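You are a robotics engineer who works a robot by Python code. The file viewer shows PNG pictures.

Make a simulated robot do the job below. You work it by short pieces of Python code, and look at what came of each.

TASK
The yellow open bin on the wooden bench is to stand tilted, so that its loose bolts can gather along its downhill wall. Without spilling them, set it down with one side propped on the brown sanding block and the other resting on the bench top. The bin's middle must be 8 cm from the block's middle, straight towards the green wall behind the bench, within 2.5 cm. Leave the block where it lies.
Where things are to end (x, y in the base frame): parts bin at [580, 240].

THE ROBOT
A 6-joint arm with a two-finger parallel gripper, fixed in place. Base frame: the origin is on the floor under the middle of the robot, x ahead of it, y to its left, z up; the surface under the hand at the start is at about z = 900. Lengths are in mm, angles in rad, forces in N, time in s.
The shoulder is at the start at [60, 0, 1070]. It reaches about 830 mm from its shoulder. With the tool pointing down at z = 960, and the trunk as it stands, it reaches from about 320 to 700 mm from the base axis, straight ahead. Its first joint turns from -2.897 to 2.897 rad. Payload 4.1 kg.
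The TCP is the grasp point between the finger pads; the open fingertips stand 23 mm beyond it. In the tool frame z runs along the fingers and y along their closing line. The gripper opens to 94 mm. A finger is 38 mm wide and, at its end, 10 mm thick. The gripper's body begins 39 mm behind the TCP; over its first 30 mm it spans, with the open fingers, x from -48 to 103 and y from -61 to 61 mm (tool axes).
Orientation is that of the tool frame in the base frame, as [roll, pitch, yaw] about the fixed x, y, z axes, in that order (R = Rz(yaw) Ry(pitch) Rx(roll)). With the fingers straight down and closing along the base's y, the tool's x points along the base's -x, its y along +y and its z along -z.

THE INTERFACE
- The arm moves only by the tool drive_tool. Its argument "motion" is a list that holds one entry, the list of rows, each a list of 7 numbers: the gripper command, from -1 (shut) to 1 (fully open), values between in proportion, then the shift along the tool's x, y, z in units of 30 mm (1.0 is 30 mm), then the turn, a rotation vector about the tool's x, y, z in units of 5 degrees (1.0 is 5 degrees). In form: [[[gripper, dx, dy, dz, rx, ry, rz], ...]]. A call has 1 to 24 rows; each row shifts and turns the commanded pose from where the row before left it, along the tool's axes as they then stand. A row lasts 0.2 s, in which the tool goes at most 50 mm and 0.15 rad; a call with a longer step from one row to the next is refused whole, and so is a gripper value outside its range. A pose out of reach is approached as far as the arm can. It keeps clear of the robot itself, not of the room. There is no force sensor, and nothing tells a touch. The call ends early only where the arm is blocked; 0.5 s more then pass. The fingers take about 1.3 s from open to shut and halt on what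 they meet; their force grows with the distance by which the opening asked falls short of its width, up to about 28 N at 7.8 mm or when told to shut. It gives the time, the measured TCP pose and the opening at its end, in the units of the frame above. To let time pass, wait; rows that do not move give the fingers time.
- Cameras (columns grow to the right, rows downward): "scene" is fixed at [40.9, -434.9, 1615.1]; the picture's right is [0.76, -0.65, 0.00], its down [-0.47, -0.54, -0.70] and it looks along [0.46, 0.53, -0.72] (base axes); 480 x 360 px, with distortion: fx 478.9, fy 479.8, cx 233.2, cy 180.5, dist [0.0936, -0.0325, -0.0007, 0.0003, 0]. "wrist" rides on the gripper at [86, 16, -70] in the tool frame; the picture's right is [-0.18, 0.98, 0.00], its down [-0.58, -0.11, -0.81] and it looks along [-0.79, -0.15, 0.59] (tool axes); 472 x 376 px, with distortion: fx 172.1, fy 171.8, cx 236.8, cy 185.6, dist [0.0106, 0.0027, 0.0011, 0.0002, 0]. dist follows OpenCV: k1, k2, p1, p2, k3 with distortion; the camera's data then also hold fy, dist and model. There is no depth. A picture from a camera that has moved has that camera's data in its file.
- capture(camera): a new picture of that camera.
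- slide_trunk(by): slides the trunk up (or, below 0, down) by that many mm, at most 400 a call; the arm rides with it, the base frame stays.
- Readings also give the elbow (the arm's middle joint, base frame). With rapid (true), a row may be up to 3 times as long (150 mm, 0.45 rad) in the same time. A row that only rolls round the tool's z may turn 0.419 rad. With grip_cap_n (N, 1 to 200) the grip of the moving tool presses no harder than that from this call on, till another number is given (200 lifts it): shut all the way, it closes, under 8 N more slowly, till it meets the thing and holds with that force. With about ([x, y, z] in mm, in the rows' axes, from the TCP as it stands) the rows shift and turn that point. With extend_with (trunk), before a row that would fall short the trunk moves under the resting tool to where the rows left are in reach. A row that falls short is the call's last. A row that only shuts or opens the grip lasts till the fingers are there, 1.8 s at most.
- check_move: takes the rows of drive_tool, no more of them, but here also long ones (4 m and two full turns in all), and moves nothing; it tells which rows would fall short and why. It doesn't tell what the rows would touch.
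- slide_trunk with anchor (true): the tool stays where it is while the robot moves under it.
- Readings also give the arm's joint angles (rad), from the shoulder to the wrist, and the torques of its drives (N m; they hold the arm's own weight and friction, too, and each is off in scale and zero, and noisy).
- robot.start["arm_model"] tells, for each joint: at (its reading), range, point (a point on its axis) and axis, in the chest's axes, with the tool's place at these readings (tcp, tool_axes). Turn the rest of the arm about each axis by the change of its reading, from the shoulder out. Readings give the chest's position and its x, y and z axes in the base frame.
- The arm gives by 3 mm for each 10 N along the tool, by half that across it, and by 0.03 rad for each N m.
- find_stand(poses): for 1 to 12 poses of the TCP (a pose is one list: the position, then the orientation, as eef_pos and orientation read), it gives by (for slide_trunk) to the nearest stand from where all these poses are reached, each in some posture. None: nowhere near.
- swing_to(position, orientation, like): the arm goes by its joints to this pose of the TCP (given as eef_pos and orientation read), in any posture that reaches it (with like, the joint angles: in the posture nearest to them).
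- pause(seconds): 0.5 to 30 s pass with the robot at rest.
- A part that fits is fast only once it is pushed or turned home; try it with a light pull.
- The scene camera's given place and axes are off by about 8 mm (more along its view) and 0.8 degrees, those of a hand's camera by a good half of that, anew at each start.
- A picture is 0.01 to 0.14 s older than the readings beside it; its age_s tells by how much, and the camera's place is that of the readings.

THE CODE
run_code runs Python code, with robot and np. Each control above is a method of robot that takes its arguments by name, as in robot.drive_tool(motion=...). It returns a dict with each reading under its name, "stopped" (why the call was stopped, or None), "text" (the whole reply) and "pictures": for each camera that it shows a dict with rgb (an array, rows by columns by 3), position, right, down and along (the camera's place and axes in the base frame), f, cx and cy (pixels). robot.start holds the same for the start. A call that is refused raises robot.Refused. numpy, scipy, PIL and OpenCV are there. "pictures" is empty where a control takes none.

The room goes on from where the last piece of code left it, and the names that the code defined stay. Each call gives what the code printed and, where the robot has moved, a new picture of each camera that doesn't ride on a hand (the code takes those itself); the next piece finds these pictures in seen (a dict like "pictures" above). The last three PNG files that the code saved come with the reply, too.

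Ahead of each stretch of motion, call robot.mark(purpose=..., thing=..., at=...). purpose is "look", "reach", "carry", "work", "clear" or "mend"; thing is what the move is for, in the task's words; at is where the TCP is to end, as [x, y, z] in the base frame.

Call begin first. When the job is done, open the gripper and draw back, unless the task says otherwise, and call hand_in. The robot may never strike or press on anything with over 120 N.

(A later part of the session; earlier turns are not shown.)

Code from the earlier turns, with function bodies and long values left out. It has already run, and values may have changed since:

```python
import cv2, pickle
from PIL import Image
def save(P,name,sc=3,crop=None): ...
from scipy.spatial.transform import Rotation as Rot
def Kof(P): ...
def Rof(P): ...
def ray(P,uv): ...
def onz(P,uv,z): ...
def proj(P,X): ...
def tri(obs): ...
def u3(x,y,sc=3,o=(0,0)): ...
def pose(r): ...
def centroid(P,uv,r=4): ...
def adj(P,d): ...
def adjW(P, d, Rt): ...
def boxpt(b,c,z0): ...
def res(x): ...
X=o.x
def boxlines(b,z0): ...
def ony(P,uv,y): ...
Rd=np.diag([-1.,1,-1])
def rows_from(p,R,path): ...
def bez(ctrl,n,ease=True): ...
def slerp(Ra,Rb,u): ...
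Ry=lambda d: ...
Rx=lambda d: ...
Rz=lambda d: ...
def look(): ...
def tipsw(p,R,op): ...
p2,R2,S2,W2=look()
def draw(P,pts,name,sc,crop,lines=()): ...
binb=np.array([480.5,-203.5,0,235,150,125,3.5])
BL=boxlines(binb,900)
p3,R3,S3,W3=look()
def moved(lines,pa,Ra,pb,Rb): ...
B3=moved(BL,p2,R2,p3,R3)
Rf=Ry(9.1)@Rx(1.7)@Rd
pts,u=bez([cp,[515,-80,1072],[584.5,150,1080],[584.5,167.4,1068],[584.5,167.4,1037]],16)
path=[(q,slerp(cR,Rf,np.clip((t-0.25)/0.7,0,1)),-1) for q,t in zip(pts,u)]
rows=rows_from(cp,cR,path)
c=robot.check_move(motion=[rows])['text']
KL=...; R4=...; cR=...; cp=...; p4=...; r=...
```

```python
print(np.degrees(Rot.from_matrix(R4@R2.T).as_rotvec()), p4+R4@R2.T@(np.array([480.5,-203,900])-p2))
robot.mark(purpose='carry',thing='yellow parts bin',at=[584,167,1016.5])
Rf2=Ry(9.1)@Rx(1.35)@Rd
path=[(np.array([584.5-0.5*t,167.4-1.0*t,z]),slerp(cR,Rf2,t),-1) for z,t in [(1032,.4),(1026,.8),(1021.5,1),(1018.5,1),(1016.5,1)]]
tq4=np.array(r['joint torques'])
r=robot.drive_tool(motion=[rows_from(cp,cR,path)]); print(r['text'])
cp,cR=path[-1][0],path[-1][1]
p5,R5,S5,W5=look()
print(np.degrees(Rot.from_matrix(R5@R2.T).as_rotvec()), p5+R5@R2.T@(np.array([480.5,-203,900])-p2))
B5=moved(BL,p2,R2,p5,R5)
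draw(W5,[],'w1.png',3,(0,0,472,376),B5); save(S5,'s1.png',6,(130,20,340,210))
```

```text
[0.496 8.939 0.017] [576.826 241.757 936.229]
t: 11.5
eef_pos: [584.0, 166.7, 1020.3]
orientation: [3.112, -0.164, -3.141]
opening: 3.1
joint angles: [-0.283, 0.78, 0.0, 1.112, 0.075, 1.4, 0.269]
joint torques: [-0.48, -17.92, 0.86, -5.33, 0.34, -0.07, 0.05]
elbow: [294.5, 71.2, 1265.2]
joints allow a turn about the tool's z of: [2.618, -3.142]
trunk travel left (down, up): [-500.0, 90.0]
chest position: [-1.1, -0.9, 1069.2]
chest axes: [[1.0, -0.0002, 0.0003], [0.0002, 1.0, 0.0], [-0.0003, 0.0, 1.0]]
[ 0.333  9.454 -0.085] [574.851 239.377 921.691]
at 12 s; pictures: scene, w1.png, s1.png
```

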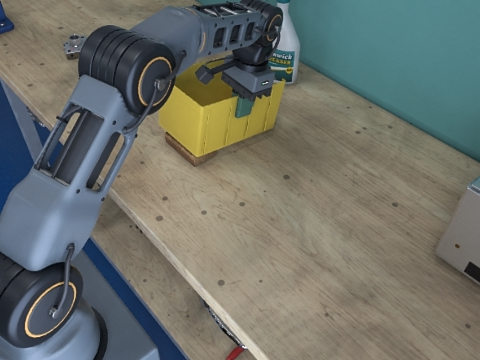

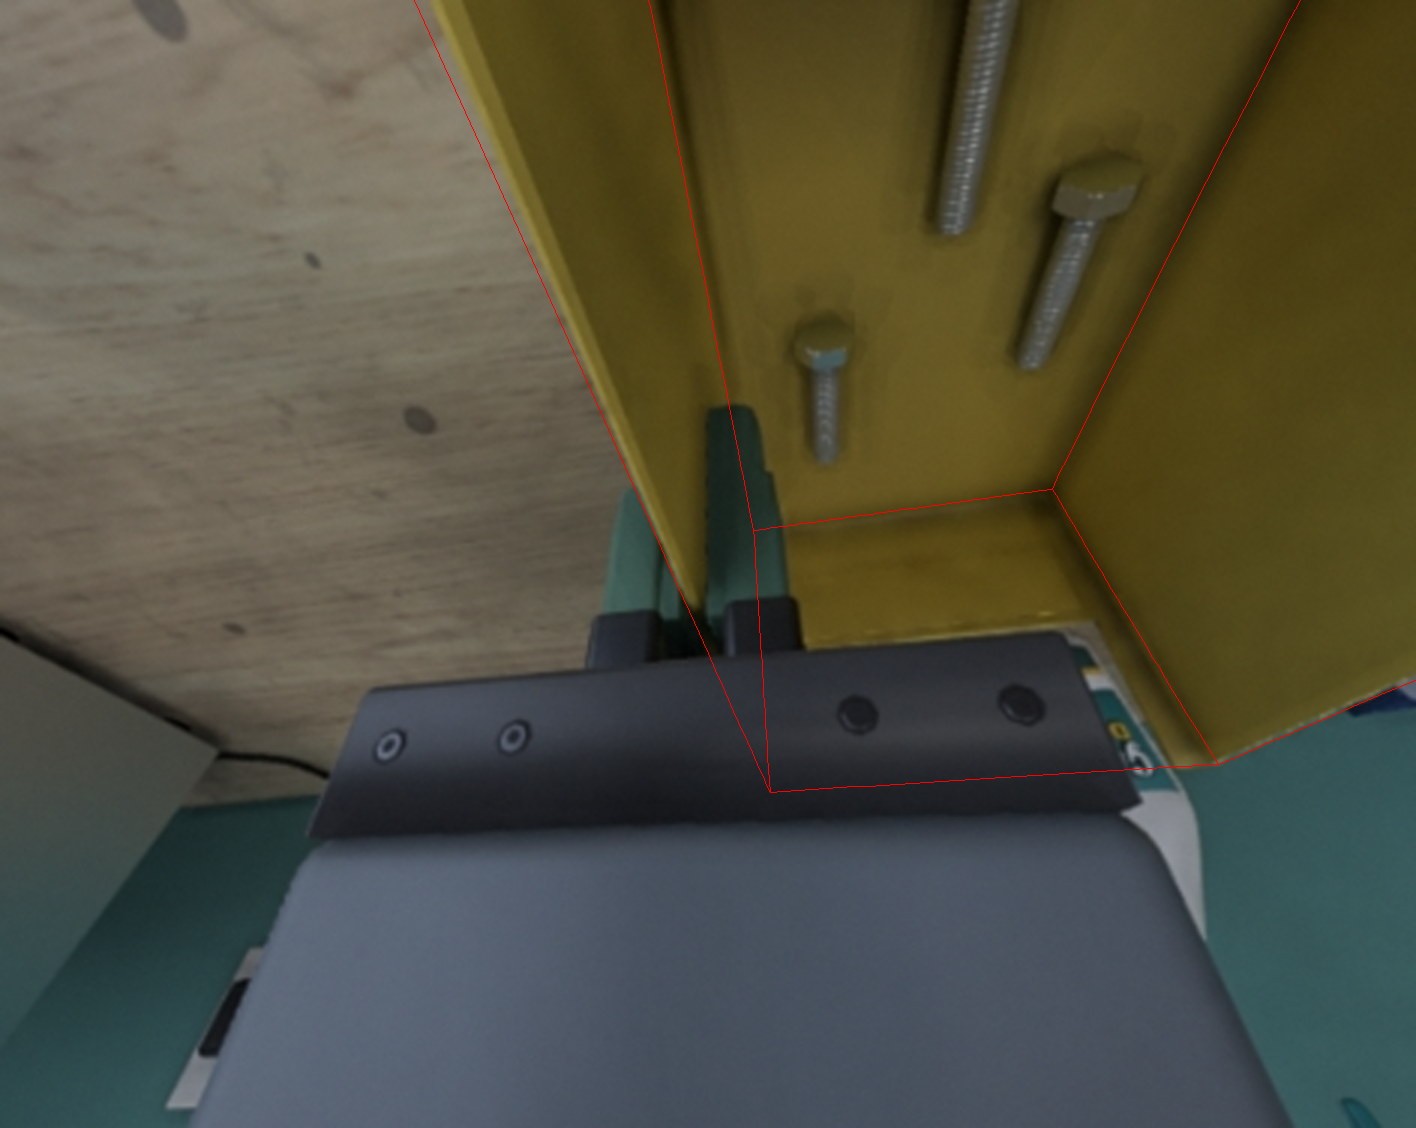

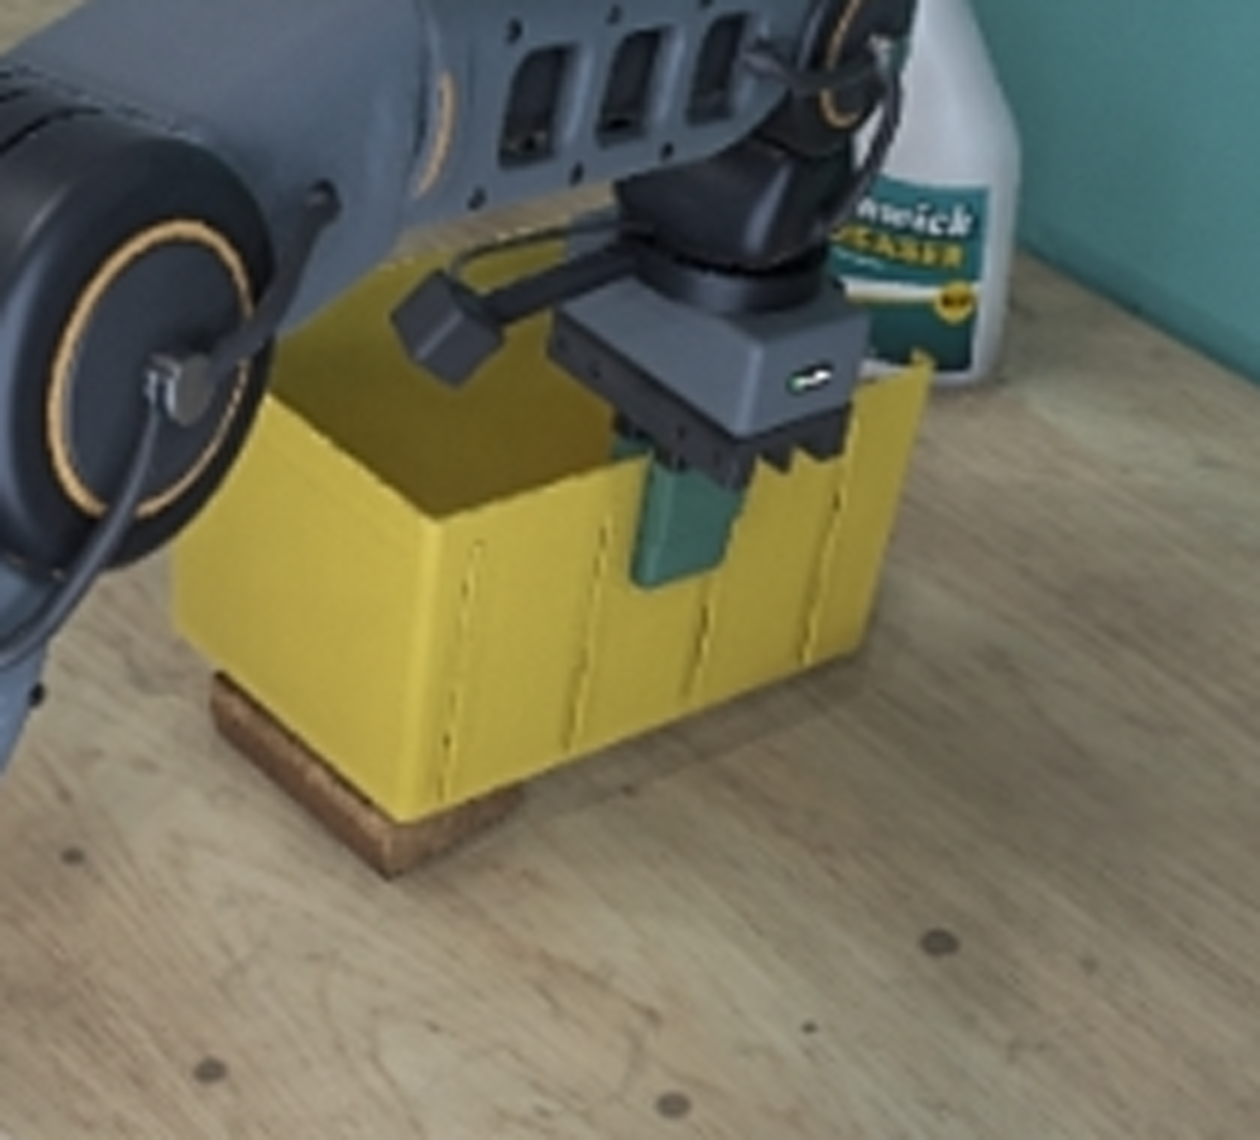

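```python
robot.mark(purpose='carry',thing='yellow parts bin',at=[585.5,166.5,1017.5])
Rf3=Ry(10.2)@Rx(1.35)@Rd
pe=np.array([585.6,166.4,1017.5])
path=[(cp+(pe-cp)*t,slerp(cR,Rf3,t),-1) for t in (0.5,1)]
r=robot.drive_tool(motion=[rows_from(cp,cR,path)]); print(r['text'])
cp,cR=pe,Rf3
p6,R6=pose(r); print(np.degrees(Rot.from_matrix(R6@R2.T).as_rotvec()), p6+R6@R2.T@(np.array([480.5,-203,900])-p2))
robot.mark(purpose='clear',thing='yellow parts bin',at=[565,160,1160])
up=-cR[:,2]
pts,u=bez([cp,cp+up*70,cp+up*115,[565,160,1160]],7)
path=[(q,slerp(cR,Rd,np.clip((t-0.35)/0.65,0,1)),-0.1+1.1*np.clip((t-0.4)/0.5,0,1)) for q,t in zip(pts,u)]
rows=[[-0.1,0,0,0,0,0,0]]+rows_from(cp,cR,path)
c=robot.check_move(motion=[rows])['text']; print(c)
if 'every row' in c:
    r=robot.drive_tool(motion=[rows]); print(r['text'])
    cp,cR=path[-1][0],path[-1][1]
    p7,R7,S7,W7=look()
    B6=moved(BL,p2,R2,p6,R6)
    draw(W7,[],'w1.png',3,(0,0,472,376),B6+KL); draw(S7,[],'s2.png',6,(130,20,340,210),B6+KL); save(S7,'s1.png',6,(130,20,340,210))
```

```text
t: 12.1
eef_pos: [584.2, 165.8, 1019.3]
orientation: [3.111, -0.182, 3.14]
opening: 3.1
joint angles: [-0.281, 0.796, 0.0, 1.087, 0.08, 1.426, 0.267]
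joint torques: [-0.29, -19.48, 0.72, -6.78, 0.11, 0.22, 0.1]
elbow: [298.2, 68.5, 1262.6]
joints allow a turn about the tool's z of: [2.618, -3.142]
trunk travel left (down, up): [-500.0, 90.0]
chest position: [-0.7, -0.8, 1069.0]
chest axes: [[1.0, 0.0, -0.0002], [0.0, 1.0, -0.0001], [0.0002, 0.0001, 1.0]]
[ 0.4   10.485 -0.218] [573.45  238.598 920.942]
every row is in reach
t: 15.0
eef_pos: [563.8, 160.0, 1158.9]
orientation: [3.14, 0.005, -3.14]
opening: 93.5
joint angles: [-0.309, 0.532, 0.0, 1.101, -0.002, 1.503, 0.307]
joint torques: [0.51, -18.07, 0.72, -7.97, 0.06, 0.11, 0.08]
elbow: [243.4, 57.2, 1320.1]
joints allow a turn about the tool's z of: [2.618, -3.316]
trunk travel left (down, up): [-500.0, 90.0]
chest position: [-1.0, -0.8, 1069.0]
chest axes: [[1.0, 0.0, 0.0001], [0.0, 1.0, -0.0001], [-0.0001, 0.0001, 1.0]]
at 15 s; pictures: scene, w1.png, s2.png, s1.png
```

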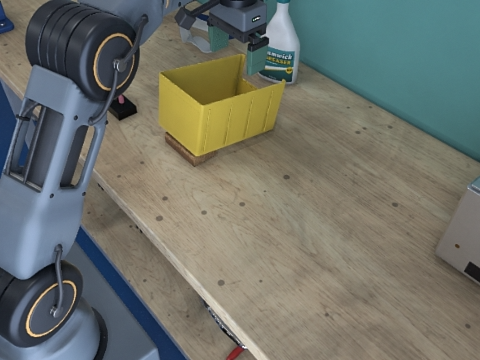

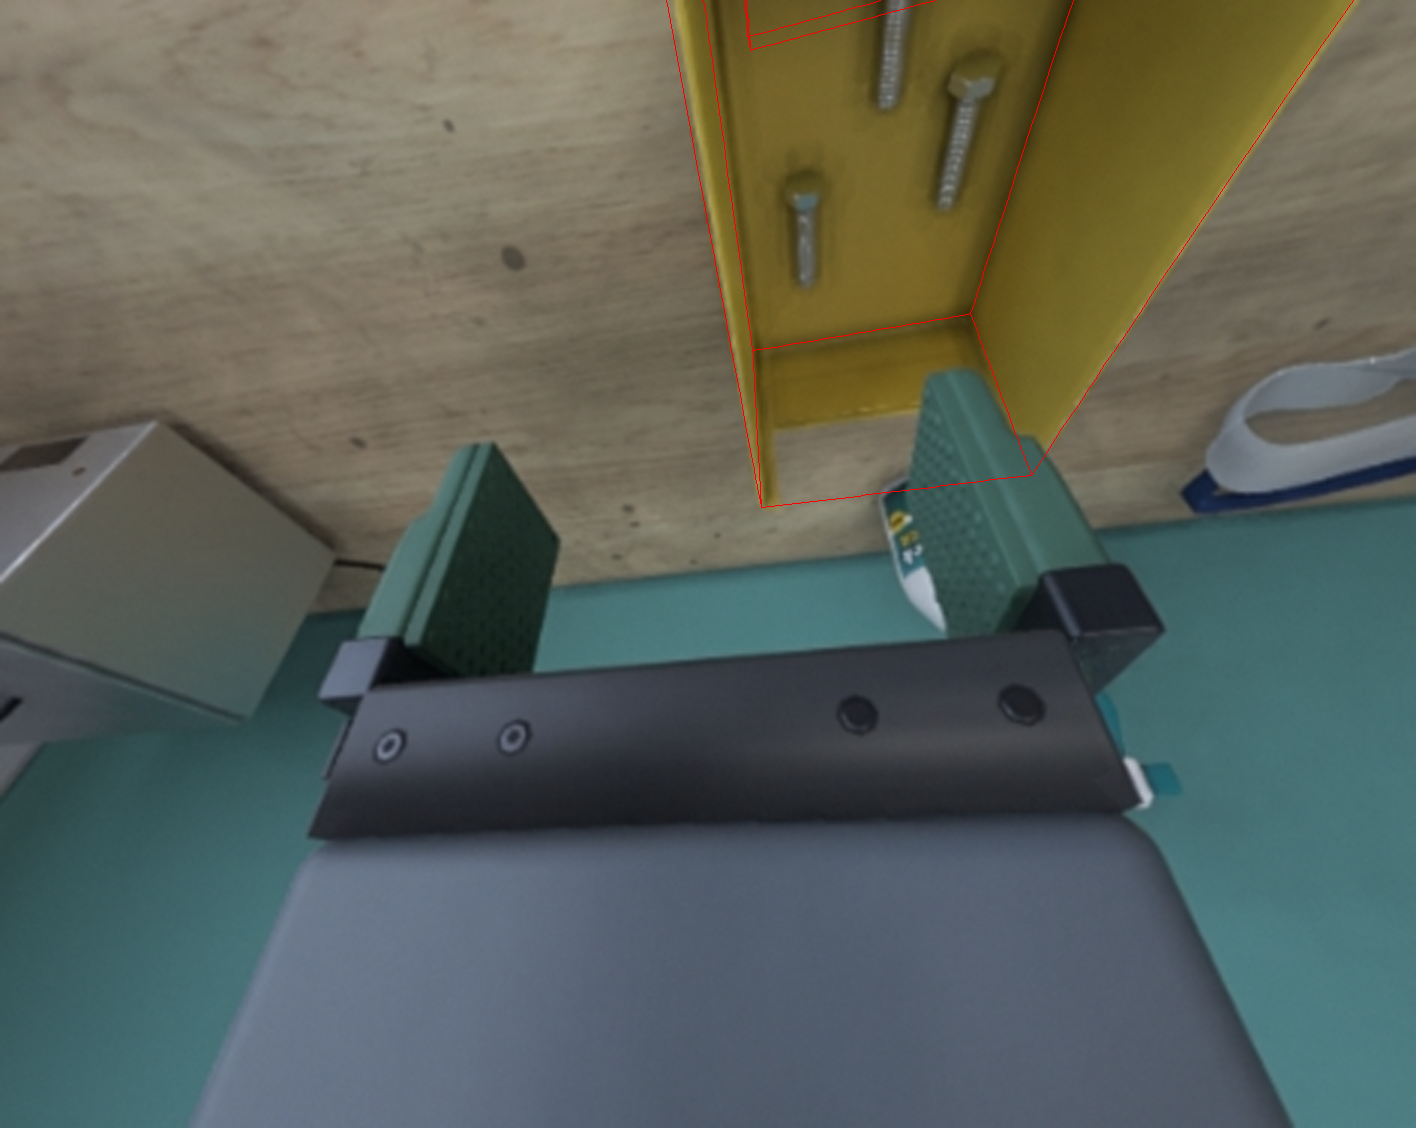

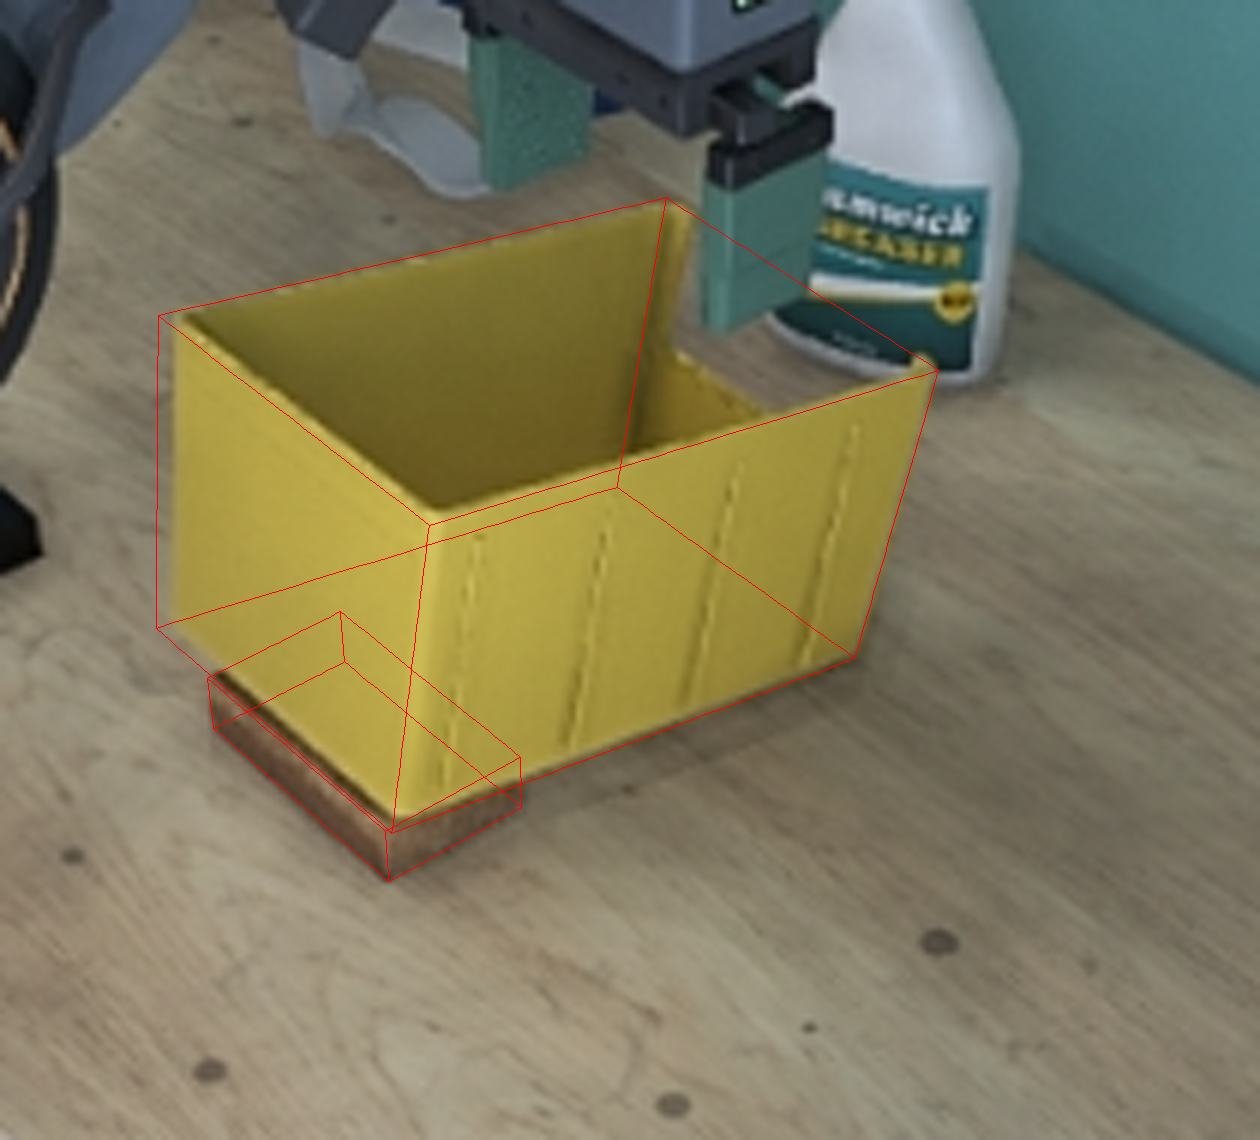

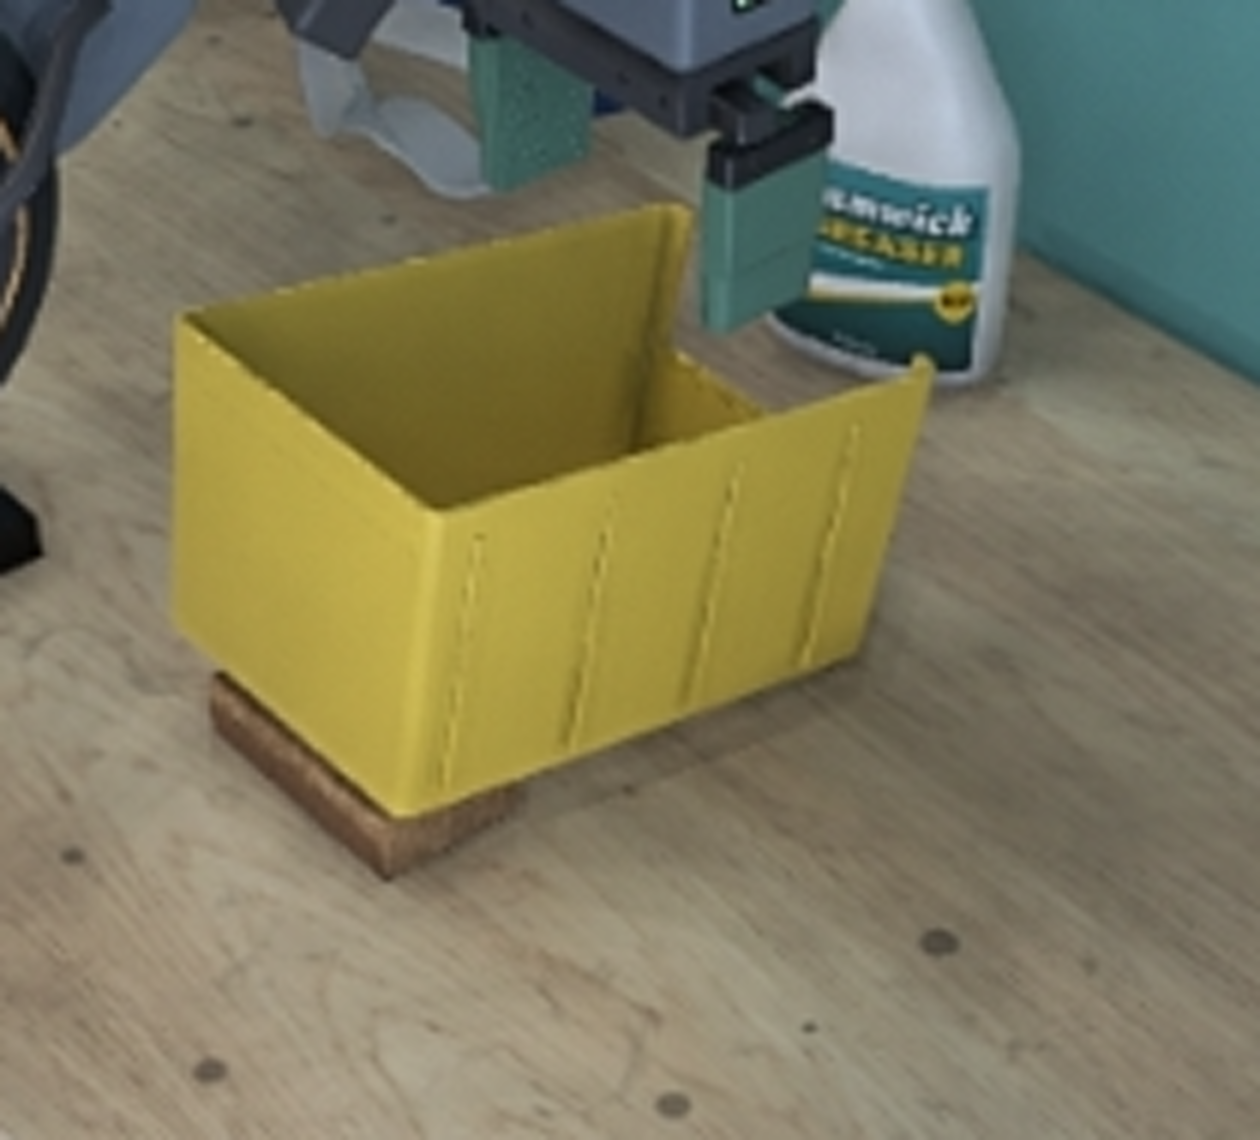

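Request:
hand_in()

```text
Handed in.
```

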